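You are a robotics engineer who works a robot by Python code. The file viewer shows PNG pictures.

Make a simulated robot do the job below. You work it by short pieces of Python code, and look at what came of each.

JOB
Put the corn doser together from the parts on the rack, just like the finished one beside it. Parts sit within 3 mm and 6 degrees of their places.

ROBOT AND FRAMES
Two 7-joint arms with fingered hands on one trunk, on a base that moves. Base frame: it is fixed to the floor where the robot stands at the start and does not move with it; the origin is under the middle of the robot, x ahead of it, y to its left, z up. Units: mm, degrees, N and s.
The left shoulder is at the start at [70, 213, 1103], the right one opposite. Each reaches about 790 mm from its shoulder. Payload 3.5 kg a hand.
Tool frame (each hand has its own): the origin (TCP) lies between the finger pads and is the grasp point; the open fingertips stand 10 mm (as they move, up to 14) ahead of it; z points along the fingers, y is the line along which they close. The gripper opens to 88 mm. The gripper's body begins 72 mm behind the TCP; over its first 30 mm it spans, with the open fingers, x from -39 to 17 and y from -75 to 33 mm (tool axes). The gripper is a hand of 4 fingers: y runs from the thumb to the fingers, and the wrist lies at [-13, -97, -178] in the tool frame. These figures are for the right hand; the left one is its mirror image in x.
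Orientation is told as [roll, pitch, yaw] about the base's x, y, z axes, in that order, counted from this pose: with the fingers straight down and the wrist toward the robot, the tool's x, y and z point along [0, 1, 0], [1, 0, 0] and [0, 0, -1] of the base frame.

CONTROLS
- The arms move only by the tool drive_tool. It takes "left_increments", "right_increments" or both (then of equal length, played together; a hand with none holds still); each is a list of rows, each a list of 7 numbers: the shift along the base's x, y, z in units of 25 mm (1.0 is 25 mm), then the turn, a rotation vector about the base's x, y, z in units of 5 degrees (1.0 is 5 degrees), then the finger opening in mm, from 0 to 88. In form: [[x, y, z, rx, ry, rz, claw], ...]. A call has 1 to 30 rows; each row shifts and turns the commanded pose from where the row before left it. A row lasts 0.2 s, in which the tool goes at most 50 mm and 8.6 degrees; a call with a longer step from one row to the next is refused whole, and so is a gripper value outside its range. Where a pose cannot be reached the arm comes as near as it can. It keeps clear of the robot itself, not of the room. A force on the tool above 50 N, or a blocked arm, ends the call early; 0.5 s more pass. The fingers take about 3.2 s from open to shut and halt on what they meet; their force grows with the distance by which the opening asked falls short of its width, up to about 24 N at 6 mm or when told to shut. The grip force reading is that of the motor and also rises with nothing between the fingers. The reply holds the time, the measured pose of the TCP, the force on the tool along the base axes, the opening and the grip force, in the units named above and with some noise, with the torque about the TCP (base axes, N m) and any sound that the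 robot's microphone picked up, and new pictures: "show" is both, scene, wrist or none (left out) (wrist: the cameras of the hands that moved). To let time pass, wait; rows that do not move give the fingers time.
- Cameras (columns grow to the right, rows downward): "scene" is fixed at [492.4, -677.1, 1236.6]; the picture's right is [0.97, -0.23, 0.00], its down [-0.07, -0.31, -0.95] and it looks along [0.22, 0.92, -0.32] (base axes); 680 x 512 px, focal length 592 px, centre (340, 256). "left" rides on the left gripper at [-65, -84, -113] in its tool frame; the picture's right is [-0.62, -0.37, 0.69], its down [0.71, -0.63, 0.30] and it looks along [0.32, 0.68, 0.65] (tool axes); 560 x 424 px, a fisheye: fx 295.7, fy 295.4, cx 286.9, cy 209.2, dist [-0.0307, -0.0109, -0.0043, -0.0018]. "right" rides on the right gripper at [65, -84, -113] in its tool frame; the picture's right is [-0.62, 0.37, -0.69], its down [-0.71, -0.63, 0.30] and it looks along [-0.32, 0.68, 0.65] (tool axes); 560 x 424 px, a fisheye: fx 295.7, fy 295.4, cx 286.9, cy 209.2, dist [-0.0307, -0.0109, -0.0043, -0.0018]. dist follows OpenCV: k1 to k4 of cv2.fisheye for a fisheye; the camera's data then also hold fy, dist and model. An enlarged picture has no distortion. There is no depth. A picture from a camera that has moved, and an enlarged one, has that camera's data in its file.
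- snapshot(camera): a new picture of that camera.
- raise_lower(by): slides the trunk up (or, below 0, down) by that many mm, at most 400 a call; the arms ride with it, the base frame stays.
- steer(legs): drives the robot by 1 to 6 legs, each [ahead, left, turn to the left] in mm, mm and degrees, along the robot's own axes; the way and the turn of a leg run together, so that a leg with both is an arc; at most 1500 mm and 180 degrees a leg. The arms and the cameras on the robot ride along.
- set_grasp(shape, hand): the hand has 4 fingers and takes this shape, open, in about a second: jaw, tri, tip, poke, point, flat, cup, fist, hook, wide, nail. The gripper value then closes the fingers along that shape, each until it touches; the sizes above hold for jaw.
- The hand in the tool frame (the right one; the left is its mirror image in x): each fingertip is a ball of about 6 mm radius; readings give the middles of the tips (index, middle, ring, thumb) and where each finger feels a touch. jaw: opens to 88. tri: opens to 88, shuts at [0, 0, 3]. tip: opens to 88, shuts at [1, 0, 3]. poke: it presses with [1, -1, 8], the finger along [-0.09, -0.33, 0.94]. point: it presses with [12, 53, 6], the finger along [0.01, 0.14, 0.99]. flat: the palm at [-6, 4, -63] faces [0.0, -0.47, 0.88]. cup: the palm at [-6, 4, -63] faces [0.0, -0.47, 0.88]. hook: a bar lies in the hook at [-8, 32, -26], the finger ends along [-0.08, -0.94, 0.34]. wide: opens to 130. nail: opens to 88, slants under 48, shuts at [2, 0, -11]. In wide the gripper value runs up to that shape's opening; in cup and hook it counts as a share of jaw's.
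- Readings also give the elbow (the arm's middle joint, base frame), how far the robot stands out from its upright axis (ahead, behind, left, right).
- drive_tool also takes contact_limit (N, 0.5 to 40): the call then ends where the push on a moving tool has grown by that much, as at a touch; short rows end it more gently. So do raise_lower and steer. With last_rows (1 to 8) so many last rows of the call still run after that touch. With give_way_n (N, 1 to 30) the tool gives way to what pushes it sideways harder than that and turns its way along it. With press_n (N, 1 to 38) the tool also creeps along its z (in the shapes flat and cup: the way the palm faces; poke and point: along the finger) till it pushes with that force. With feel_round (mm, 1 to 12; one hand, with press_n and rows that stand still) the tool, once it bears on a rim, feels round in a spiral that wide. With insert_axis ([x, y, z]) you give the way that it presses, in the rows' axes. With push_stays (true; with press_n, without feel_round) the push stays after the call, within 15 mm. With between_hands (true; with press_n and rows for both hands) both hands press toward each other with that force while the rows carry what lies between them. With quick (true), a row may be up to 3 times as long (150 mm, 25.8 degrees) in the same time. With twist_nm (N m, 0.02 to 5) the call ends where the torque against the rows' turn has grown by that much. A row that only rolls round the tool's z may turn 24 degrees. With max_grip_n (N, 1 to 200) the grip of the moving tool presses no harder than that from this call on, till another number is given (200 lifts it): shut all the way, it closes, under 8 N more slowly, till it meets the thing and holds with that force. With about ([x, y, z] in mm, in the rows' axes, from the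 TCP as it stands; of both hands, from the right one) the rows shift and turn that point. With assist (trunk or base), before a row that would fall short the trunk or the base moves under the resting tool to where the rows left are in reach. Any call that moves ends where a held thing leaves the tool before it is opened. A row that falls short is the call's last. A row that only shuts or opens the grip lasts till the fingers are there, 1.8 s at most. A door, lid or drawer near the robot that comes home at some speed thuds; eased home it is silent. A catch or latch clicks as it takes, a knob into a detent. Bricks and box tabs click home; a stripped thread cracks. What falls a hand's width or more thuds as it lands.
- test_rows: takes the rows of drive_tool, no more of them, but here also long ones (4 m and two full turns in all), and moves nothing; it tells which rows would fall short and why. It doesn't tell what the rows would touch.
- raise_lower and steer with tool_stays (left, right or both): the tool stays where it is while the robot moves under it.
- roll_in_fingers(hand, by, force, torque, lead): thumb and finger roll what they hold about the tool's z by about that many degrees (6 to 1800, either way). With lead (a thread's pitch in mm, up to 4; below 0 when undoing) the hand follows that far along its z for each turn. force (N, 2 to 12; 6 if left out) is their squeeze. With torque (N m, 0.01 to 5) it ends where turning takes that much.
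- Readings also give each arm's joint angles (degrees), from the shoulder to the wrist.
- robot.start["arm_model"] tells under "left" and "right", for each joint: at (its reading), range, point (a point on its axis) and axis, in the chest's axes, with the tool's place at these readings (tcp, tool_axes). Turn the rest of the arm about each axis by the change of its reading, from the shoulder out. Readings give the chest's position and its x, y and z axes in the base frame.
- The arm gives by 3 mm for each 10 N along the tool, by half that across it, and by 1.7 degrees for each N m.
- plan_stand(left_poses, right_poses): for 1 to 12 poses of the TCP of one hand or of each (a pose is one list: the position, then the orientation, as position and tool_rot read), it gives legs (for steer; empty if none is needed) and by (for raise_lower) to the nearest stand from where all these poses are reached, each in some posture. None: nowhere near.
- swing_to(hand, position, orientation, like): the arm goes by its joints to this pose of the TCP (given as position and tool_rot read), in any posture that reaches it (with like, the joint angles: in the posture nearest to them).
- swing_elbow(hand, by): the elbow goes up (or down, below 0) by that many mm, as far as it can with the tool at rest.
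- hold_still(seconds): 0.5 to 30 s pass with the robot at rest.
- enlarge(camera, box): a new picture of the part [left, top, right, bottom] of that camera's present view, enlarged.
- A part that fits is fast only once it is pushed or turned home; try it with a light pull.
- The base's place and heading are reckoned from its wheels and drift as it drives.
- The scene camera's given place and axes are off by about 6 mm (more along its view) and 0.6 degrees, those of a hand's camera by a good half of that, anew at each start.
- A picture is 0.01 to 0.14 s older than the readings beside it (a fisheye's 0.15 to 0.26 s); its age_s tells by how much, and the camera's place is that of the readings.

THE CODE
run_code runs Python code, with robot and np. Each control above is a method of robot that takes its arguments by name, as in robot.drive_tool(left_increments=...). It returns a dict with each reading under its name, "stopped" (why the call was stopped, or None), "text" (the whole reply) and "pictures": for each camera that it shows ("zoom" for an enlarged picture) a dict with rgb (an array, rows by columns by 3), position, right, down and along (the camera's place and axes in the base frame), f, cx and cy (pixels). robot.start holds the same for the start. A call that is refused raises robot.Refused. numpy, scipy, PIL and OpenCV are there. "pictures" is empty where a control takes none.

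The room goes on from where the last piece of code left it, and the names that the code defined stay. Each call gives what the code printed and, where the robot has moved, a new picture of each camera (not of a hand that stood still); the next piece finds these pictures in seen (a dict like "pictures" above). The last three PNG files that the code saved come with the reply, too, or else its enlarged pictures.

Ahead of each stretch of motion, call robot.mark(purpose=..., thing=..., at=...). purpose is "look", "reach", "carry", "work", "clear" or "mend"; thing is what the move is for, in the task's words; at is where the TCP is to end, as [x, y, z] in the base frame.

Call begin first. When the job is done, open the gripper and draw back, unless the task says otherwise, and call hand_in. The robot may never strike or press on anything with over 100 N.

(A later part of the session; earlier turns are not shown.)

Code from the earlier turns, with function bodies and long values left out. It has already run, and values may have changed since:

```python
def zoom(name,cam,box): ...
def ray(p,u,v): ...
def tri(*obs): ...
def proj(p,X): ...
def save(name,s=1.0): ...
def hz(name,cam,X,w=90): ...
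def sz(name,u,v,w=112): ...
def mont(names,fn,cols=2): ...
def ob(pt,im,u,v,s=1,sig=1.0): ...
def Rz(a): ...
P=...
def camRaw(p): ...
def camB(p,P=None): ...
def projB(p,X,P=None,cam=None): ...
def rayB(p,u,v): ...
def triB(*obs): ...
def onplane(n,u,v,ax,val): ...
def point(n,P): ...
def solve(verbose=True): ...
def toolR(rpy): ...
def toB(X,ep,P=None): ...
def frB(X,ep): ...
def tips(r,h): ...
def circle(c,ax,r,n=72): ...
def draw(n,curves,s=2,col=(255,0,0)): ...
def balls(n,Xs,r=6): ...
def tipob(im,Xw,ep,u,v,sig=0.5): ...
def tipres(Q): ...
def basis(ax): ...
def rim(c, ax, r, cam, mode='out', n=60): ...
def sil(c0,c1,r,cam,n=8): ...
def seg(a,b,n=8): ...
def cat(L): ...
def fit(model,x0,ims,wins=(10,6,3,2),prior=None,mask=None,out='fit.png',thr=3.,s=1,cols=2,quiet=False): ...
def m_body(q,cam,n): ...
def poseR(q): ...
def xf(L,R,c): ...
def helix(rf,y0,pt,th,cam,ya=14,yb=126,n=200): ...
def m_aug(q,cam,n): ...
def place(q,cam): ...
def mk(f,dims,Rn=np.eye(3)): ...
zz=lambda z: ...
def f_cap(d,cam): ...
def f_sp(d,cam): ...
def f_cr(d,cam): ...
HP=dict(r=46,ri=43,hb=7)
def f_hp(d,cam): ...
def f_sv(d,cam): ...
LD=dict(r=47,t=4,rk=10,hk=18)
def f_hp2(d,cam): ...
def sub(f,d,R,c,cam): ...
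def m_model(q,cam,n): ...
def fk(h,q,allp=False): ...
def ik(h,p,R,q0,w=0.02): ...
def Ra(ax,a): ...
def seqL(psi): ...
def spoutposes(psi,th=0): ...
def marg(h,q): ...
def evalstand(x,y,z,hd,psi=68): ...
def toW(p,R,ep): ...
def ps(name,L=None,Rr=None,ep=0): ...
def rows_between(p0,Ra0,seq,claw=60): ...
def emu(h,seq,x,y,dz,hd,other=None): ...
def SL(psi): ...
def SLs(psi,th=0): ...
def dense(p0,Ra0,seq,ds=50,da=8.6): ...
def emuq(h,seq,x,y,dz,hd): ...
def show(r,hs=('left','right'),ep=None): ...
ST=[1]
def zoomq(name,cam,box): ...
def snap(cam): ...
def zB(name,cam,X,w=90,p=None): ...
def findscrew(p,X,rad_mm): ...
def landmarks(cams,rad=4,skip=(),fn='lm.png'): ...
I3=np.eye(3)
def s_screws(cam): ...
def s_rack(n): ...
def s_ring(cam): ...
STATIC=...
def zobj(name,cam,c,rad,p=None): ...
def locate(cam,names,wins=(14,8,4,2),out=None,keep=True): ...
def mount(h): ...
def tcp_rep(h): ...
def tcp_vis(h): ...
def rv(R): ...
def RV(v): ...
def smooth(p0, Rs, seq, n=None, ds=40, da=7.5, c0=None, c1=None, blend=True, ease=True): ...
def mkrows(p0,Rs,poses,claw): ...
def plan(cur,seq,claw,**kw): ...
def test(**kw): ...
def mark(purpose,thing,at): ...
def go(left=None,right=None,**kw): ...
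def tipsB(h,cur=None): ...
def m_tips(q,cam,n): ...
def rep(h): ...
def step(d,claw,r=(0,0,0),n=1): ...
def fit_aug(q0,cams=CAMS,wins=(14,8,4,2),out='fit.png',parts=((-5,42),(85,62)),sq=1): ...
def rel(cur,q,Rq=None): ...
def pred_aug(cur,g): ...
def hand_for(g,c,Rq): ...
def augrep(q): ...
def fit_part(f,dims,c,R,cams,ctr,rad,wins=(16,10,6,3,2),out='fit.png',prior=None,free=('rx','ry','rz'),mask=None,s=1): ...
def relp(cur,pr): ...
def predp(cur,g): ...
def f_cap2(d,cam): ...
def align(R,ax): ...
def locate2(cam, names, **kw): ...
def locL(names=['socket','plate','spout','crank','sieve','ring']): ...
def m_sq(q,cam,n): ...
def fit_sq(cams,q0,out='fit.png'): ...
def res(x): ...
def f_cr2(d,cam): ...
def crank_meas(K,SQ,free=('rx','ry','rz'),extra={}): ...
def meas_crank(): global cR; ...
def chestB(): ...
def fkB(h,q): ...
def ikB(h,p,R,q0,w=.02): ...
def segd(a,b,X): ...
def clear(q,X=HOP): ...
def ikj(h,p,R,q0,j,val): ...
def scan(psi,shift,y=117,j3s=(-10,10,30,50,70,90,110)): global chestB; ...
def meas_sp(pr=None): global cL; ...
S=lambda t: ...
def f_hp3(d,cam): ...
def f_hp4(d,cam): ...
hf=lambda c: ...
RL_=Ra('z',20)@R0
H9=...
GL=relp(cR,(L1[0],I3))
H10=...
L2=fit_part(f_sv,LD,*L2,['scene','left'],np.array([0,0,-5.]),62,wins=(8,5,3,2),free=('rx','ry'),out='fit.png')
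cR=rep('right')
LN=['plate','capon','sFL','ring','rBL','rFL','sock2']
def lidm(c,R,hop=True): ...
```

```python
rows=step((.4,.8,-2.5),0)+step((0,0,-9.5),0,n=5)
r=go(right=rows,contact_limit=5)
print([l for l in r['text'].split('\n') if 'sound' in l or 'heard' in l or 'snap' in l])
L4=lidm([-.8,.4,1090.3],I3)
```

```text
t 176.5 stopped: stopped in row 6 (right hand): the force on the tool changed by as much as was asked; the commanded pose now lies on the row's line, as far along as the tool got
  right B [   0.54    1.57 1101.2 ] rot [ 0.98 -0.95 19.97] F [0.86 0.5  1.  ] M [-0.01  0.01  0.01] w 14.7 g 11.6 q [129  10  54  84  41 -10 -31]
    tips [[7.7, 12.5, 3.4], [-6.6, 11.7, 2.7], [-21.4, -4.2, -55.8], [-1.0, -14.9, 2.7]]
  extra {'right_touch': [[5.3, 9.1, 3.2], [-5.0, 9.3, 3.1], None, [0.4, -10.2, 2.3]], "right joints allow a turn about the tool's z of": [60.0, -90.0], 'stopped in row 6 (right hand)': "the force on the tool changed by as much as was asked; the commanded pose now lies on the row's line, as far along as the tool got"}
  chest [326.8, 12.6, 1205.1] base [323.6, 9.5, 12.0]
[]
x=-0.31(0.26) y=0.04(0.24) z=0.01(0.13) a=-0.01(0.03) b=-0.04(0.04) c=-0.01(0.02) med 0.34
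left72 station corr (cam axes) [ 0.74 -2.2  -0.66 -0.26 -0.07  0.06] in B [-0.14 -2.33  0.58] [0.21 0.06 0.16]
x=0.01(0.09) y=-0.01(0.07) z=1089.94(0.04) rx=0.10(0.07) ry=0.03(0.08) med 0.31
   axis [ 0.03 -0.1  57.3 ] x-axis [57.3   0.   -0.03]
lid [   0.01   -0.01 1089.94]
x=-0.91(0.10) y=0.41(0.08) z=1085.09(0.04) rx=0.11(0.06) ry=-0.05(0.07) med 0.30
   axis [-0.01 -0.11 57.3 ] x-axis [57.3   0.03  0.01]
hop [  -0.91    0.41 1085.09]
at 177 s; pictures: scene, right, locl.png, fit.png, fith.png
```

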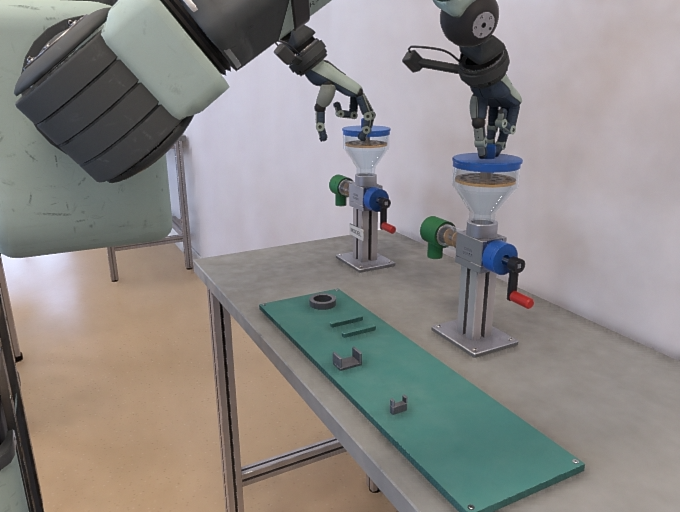

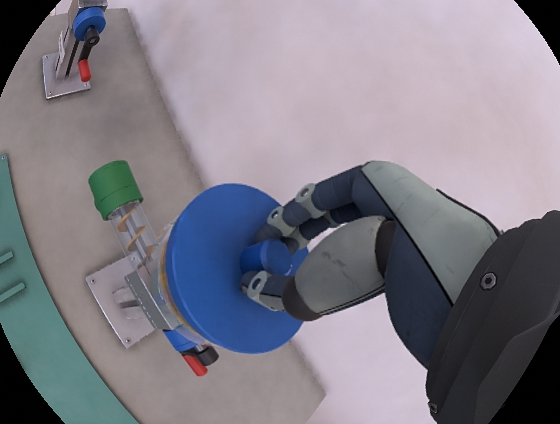

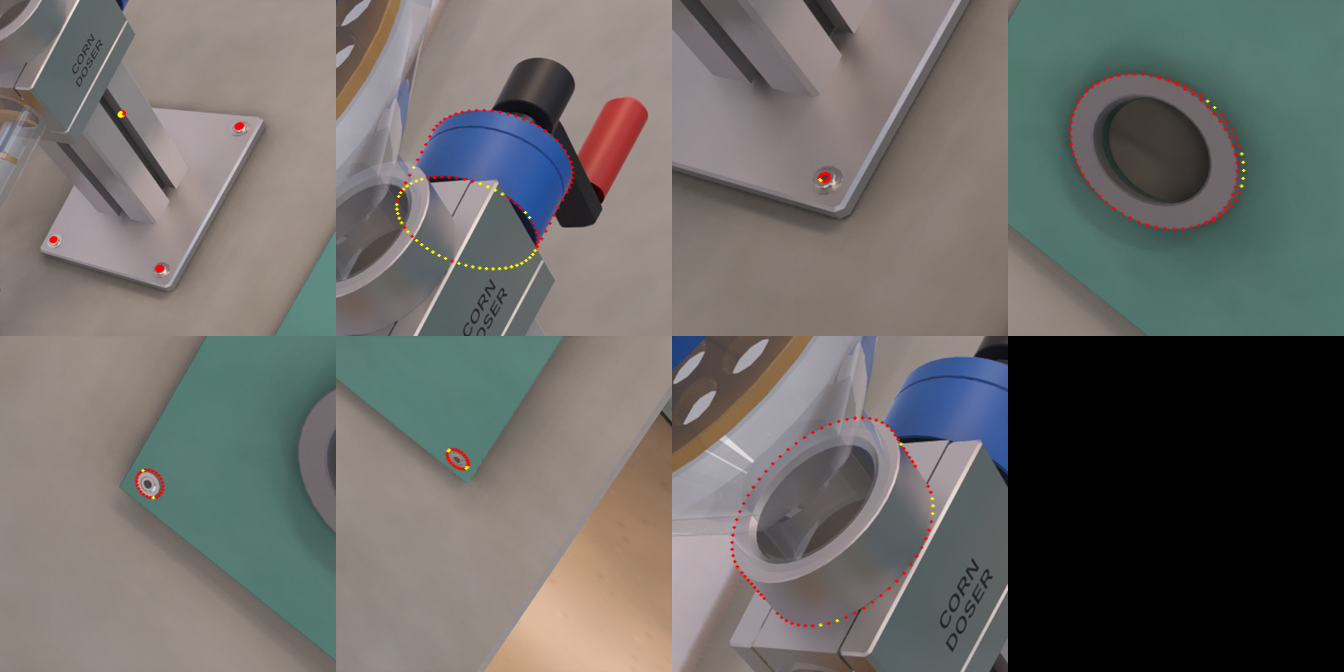

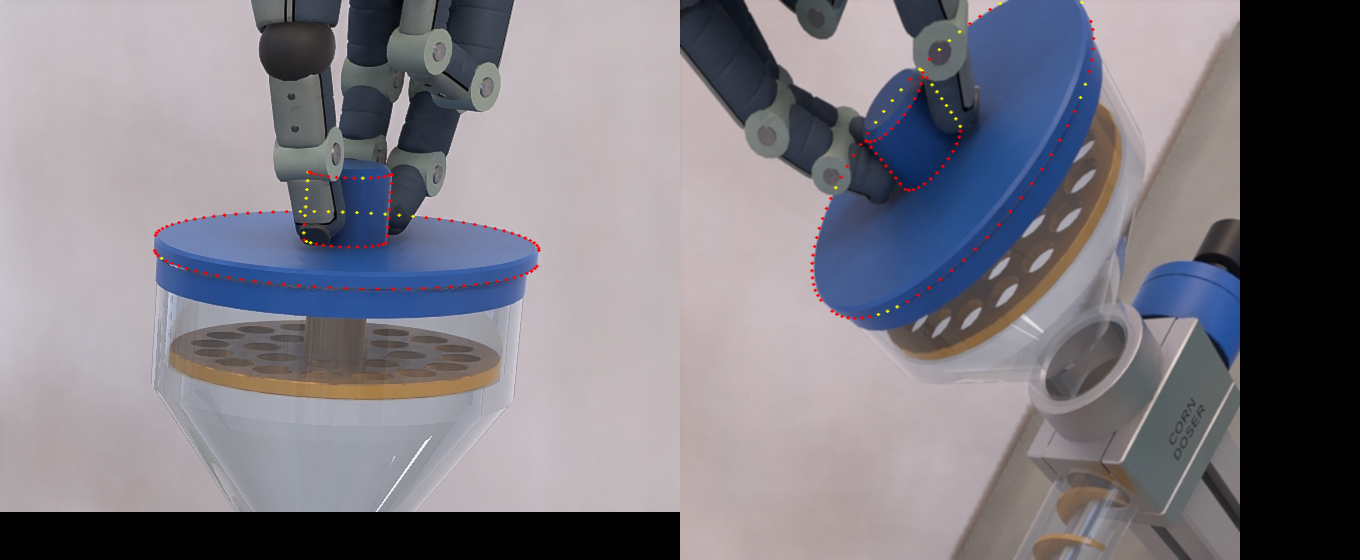

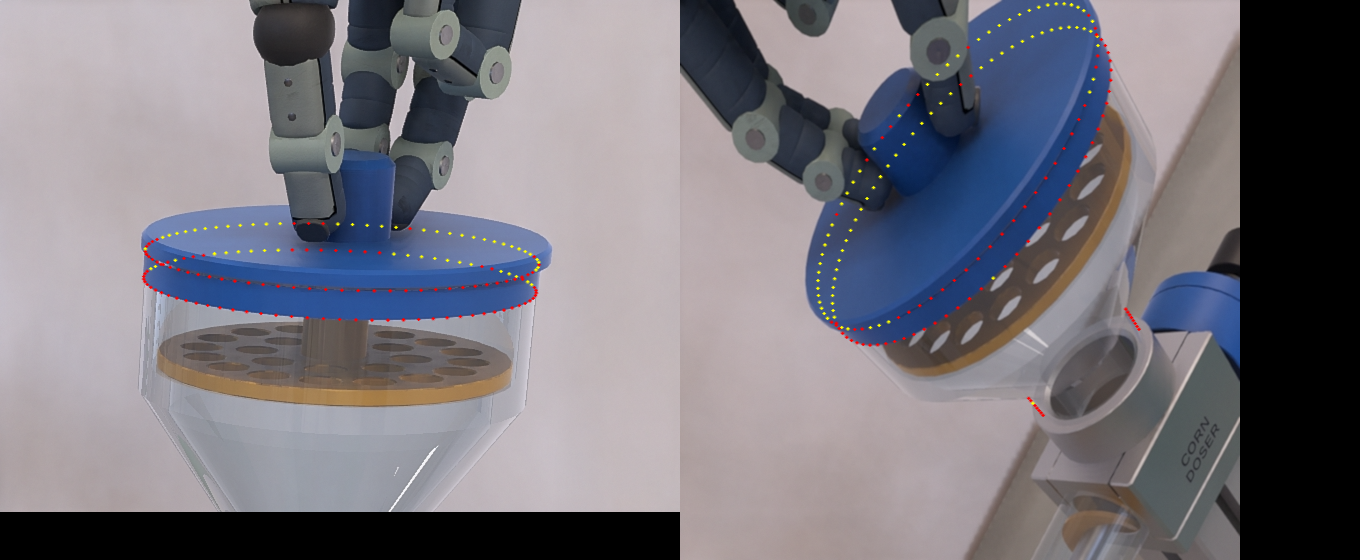

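```python
mark('work','lid',np.array([0,0,1101.]))
r=go(right=step((0,0,-4.5),0,n=3),contact_limit=9)
print([l for l in r['text'].split('\n') if 'sound' in l or 'heard' in l or 'snap' in l])
L5=lidm(L4[0],I3,hop=False)
```

```text
t 177.6 stopped: None
  right B [   1.53    0.99 1101.1 ] rot [ 1.03 -1.25 19.77] F [0.93 0.79 6.  ] M [-0.01  0.01  0.03] w 14.8 g 11.1 q [128  10  54  84  41  -9 -31]
    tips [[7.7, 12.5, 3.4], [-6.6, 11.7, 2.7], [-21.4, -4.2, -55.8], [-1.0, -14.9, 2.7]]
  extra {'right_touch': [[5.0, 9.4, 3.3], [-5.9, 9.0, 3.1], None, [-0.1, -10.7, 2.8]], "right joints allow a turn about the tool's z of": [60.0, -90.0]}
  chest [326.7, 12.9, 1204.6] base [323.6, 9.5, 12.0]
[]
x=0.19(0.26) y=-0.15(0.23) z=-0.08(0.13) a=0.01(0.03) b=0.00(0.04) c=0.00(0.02) med 0.33
left73 station corr (cam axes) [ 0.72 -2.02 -0.84 -0.25 -0.07  0.05] in B [-0.33 -2.18  0.67] [0.2  0.06 0.16]
x=-0.13(0.09) y=0.05(0.08) z=1089.90(0.04) rx=0.10(0.07) ry=-0.02(0.07) med 0.29
   axis [-0.02 -0.1  57.3 ] x-axis [57.3  -0.    0.02]
lid [  -0.13    0.05 1089.9 ]
at 178 s; pictures: scene, locl.png, fit.png
```

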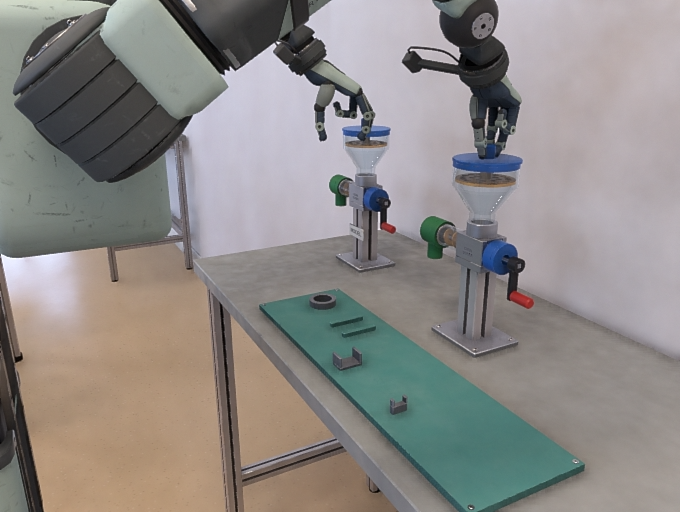

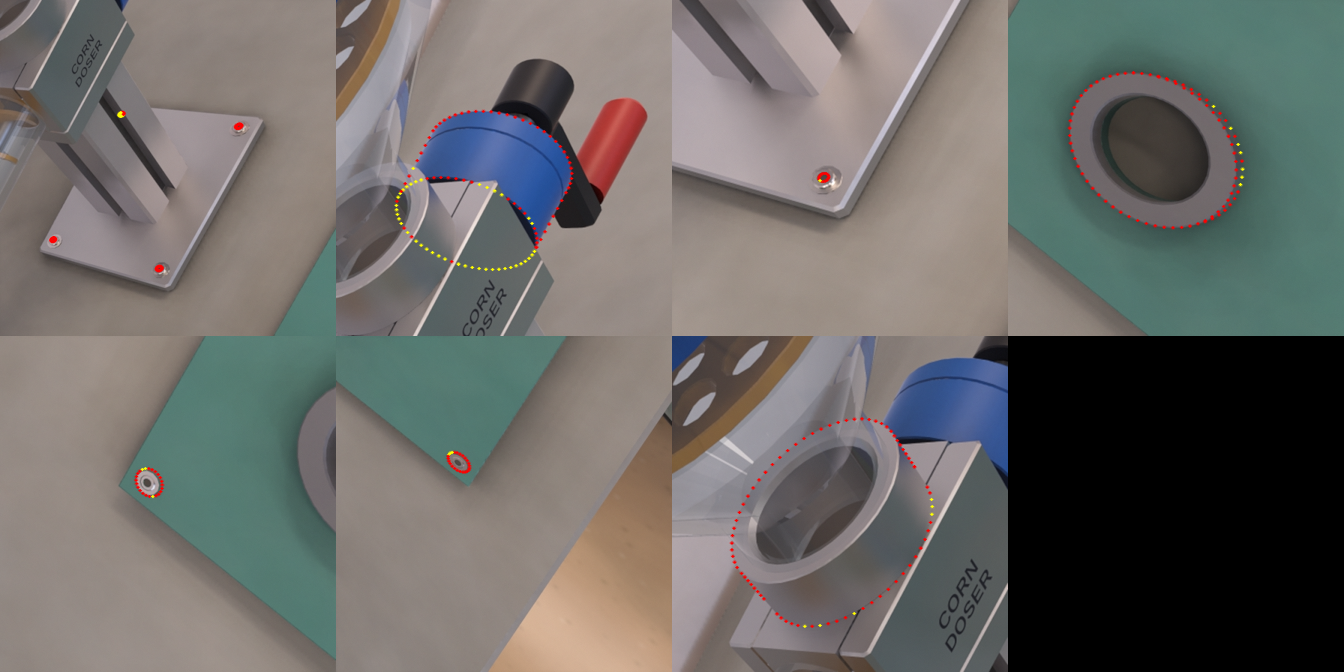

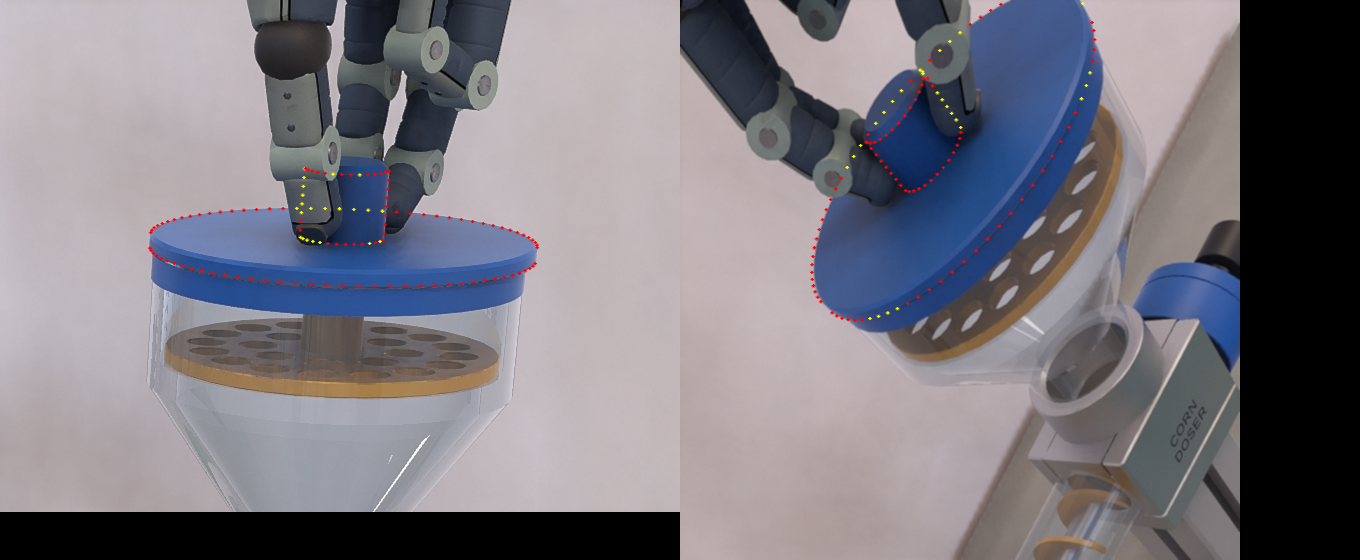

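```python
P['s_right%d'%ST[0]]=P['s_right67'].copy();cR=tcp_rep('right');print(cR[0])
parkR=np.array([-95,-210,1135.])
seq=[(cR[0]+[0,0,32],cR[1]),(cR[0]+[-18,-38,42],cR[1]),(parkR,RL_)]
n=12
rows=step((0,0,3.5),0)+step((0,0,0),34)+plan(cR,seq,np.linspace(36,56,n),n=n)
if test(right=rows):
    mark('clear','lid',parkR)
    r=go(right=rows)
    L6=lidm(L4[0],I3,hop=True)
```

```text
[   0.59    1.39 1100.  ]
test {'right': 14} ok
t 182.5 stopped: None
  right B [ -95.08 -209.8  1134.9 ] rot [-0.05 -0.31 20.46] F [-0.3  -0.34  0.  ] M [ 0.01 -0.01  0.  ] w 55.7 g 0.1 q [150  48  43 111  46 -13 -50]
    tips [[6.7, 34.9, 3.6], [-6.3, 33.0, 3.2], [-21.2, -6.0, -47.0], [0.3, -35.6, 2.1]]
  extra {"right joints allow a turn about the tool's z of": [130.0, -210.0]}
  chest [326.5, 11.4, 1204.8] base [323.6, 9.5, 12.0]
x=0.47(0.28) y=0.85(0.25) z=1.64(0.14) a=-0.01(0.03) b=-0.01(0.04) c=-0.06(0.02) med 0.40
left74 station corr (cam axes) [ 2.5  -2.11 -0.18 -0.3  -0.08  0.02] in B [-0.79 -3.03 -0.98] [0.21 0.07 0.22]
x=-0.73(0.06) y=-0.25(0.05) z=1089.94(0.04) rx=0.15(0.07) ry=0.12(0.08) med 0.26
   axis [ 0.12 -0.15 57.3 ] x-axis [57.3   0.   -0.12]
lid [  -0.73   -0.25 1089.94]
x=-0.91(0.09) y=0.29(0.07) z=1085.07(0.05) rx=0.08(0.06) ry=-0.03(0.07) med 0.30
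   axis [ 0.01 -0.08 57.3 ] x-axis [57.3   0.03 -0.01]
hop [  -0.91    0.29 1085.07]
at 183 s; pictures: scene, right, locl.png, fit.png, fith.png
```

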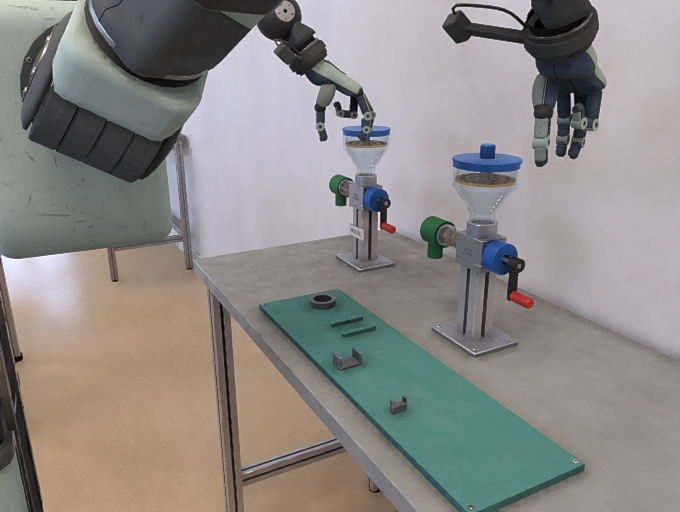

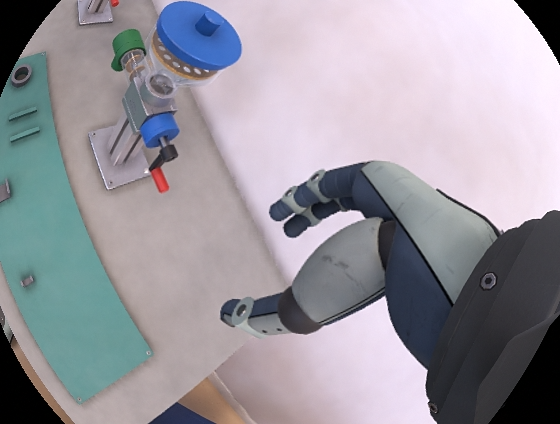

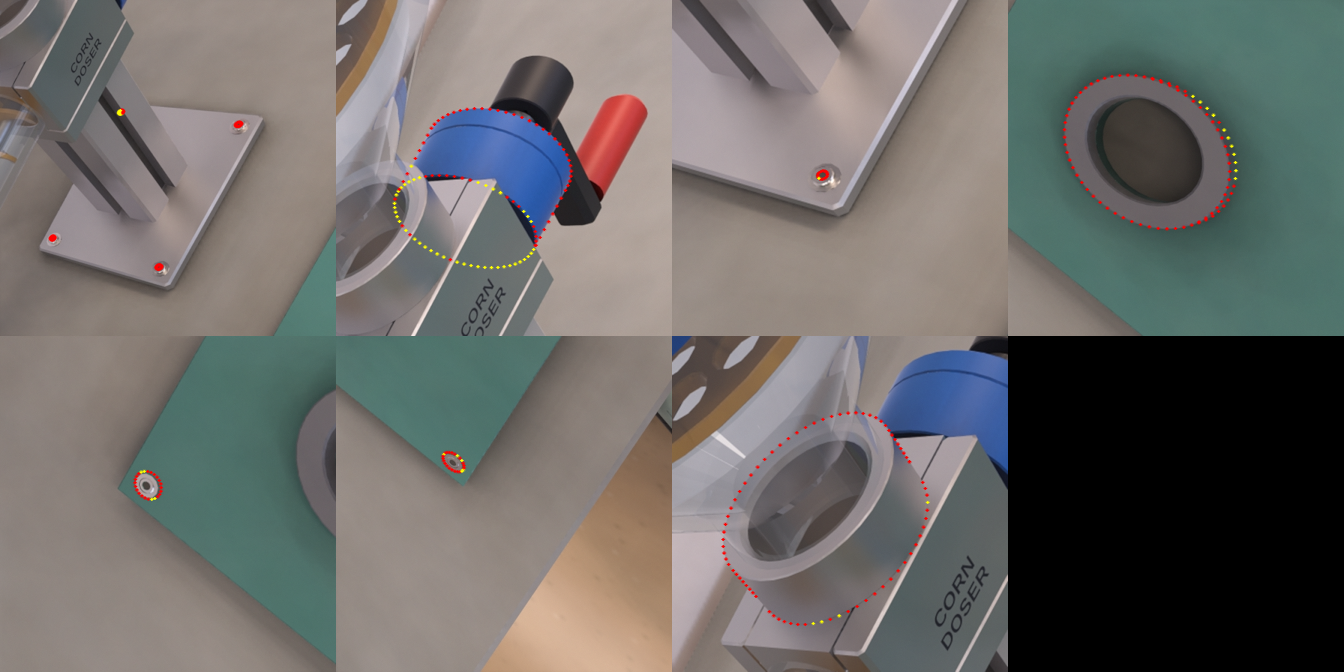

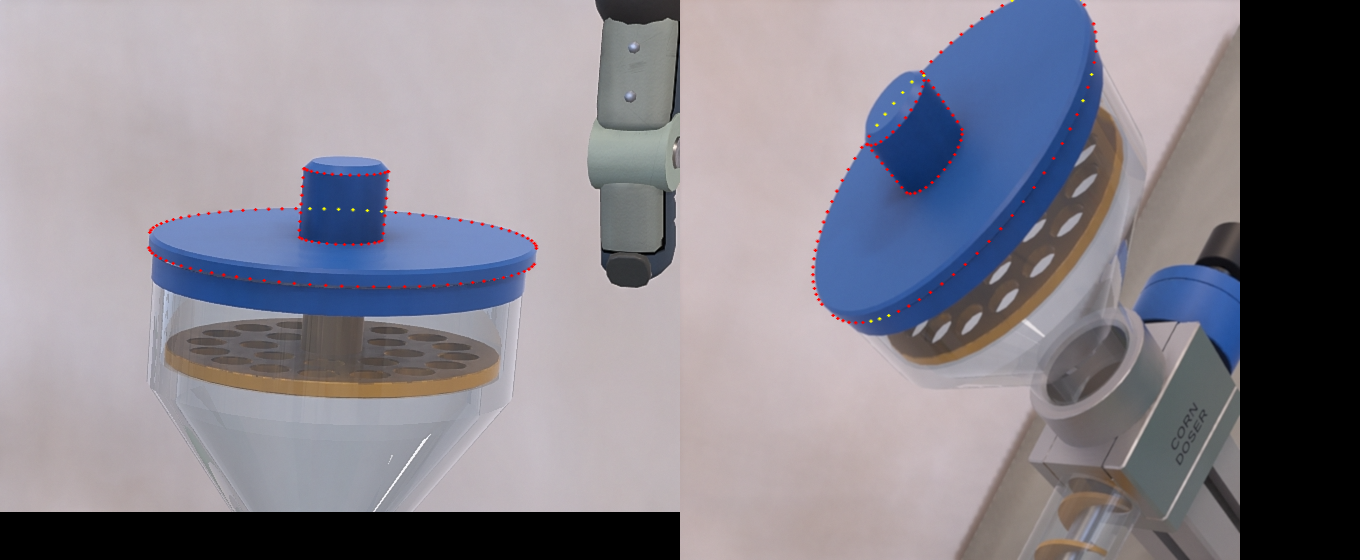

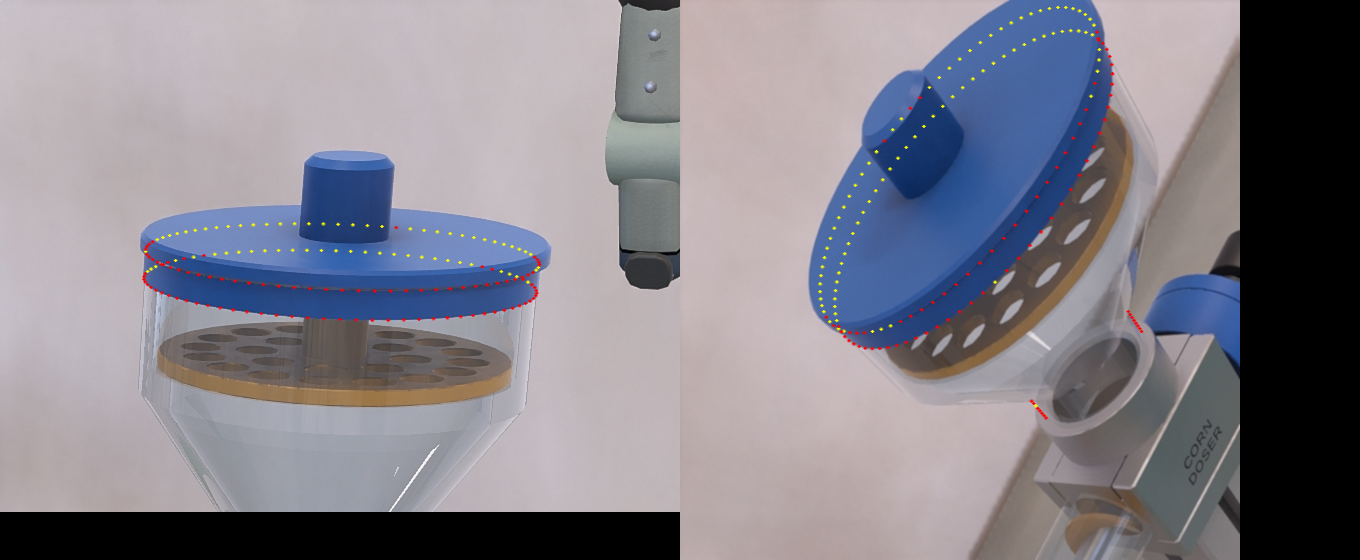

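```python
zoomq('cmpM','scene',[300,105,430,275]);zoomq('cmpO','scene',[400,138,565,358])
zobj('a1','scene',np.array([29,398,950.]),95);zobj('a2','scene',np.array([0,0,950.]),95)
mont(['cmpM','cmpO','a1','a2'],'cmp.png')
zobj('b1','left',np.array([0,30,950.]),110);zobj('b2','right',np.array([0,-30,950.]),110);mont(['b1','b2'],'cmp2.png')
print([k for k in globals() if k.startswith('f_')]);print({k:(v if len(str(v))<400 else '...') for k,v in STATIC.items() if k in('capon','crankon','spouton','mcap','mlid')})
```

```text
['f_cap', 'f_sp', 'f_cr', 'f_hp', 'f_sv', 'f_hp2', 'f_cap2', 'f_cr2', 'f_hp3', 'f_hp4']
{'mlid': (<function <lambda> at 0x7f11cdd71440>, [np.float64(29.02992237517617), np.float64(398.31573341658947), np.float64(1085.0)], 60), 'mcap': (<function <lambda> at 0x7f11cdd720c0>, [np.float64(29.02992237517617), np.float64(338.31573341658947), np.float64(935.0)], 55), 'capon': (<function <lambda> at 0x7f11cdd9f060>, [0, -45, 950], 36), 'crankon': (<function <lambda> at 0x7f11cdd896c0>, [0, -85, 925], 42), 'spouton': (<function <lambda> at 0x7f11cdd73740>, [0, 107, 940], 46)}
at 183 s; pictures: cmp.png, cmp2.png
```

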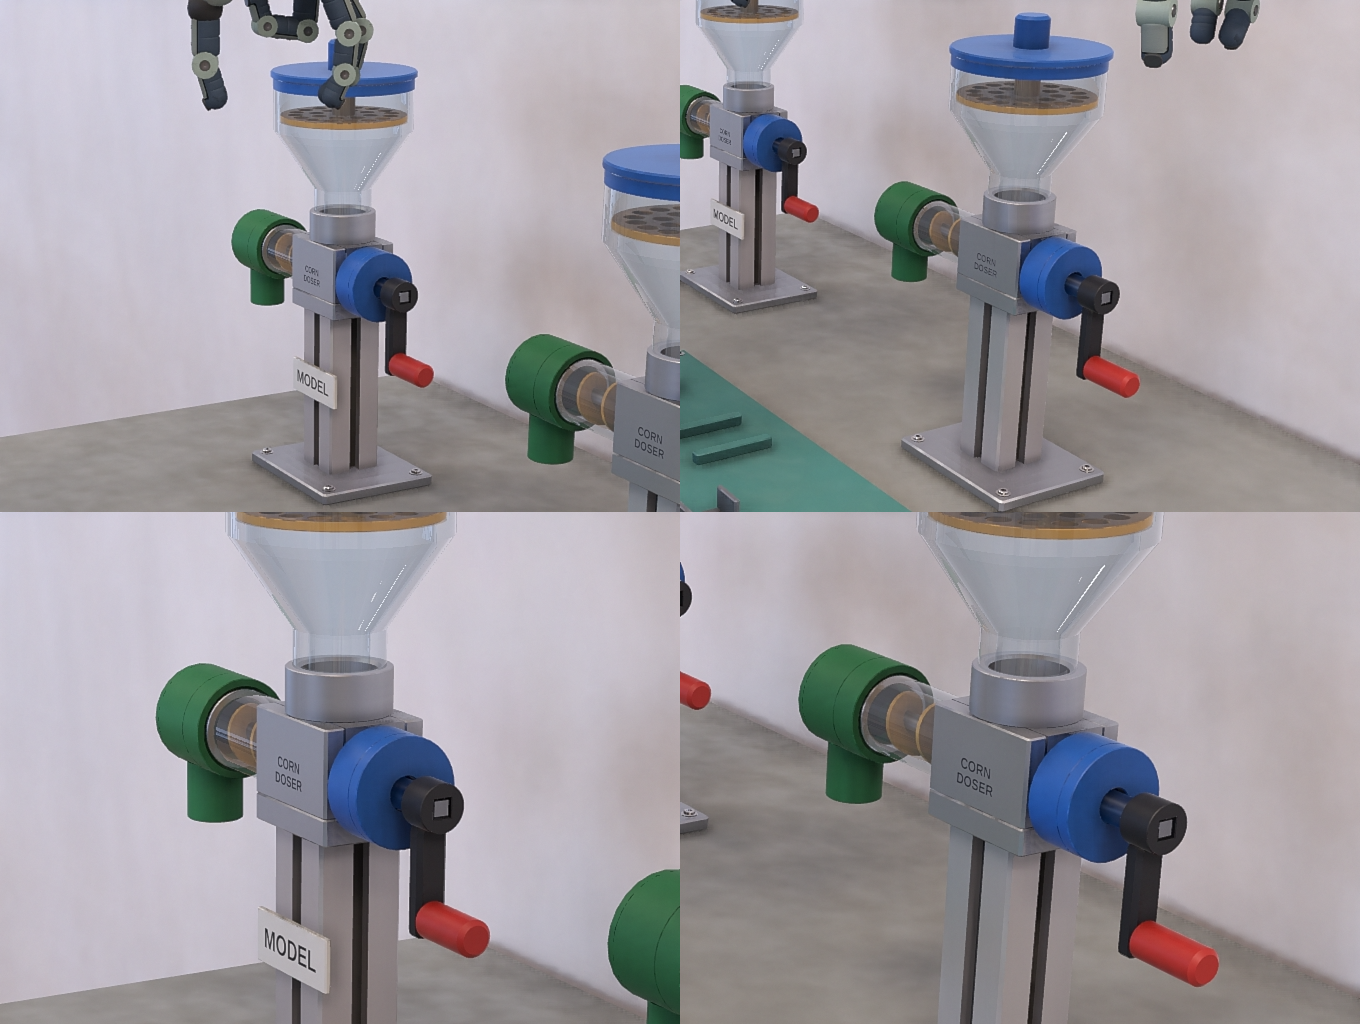

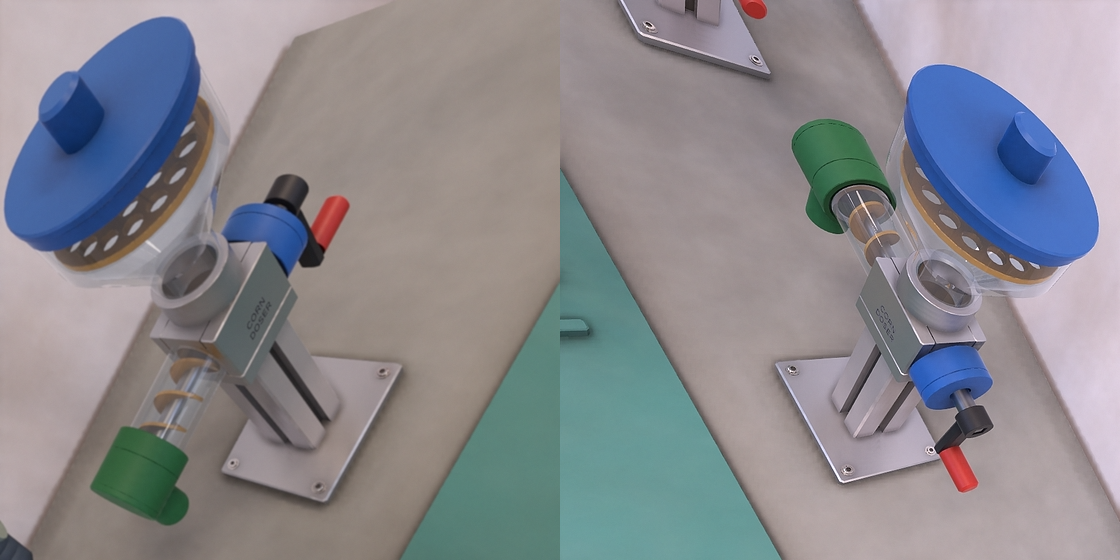

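Request:
hand_in()

```text
Handed in.
```

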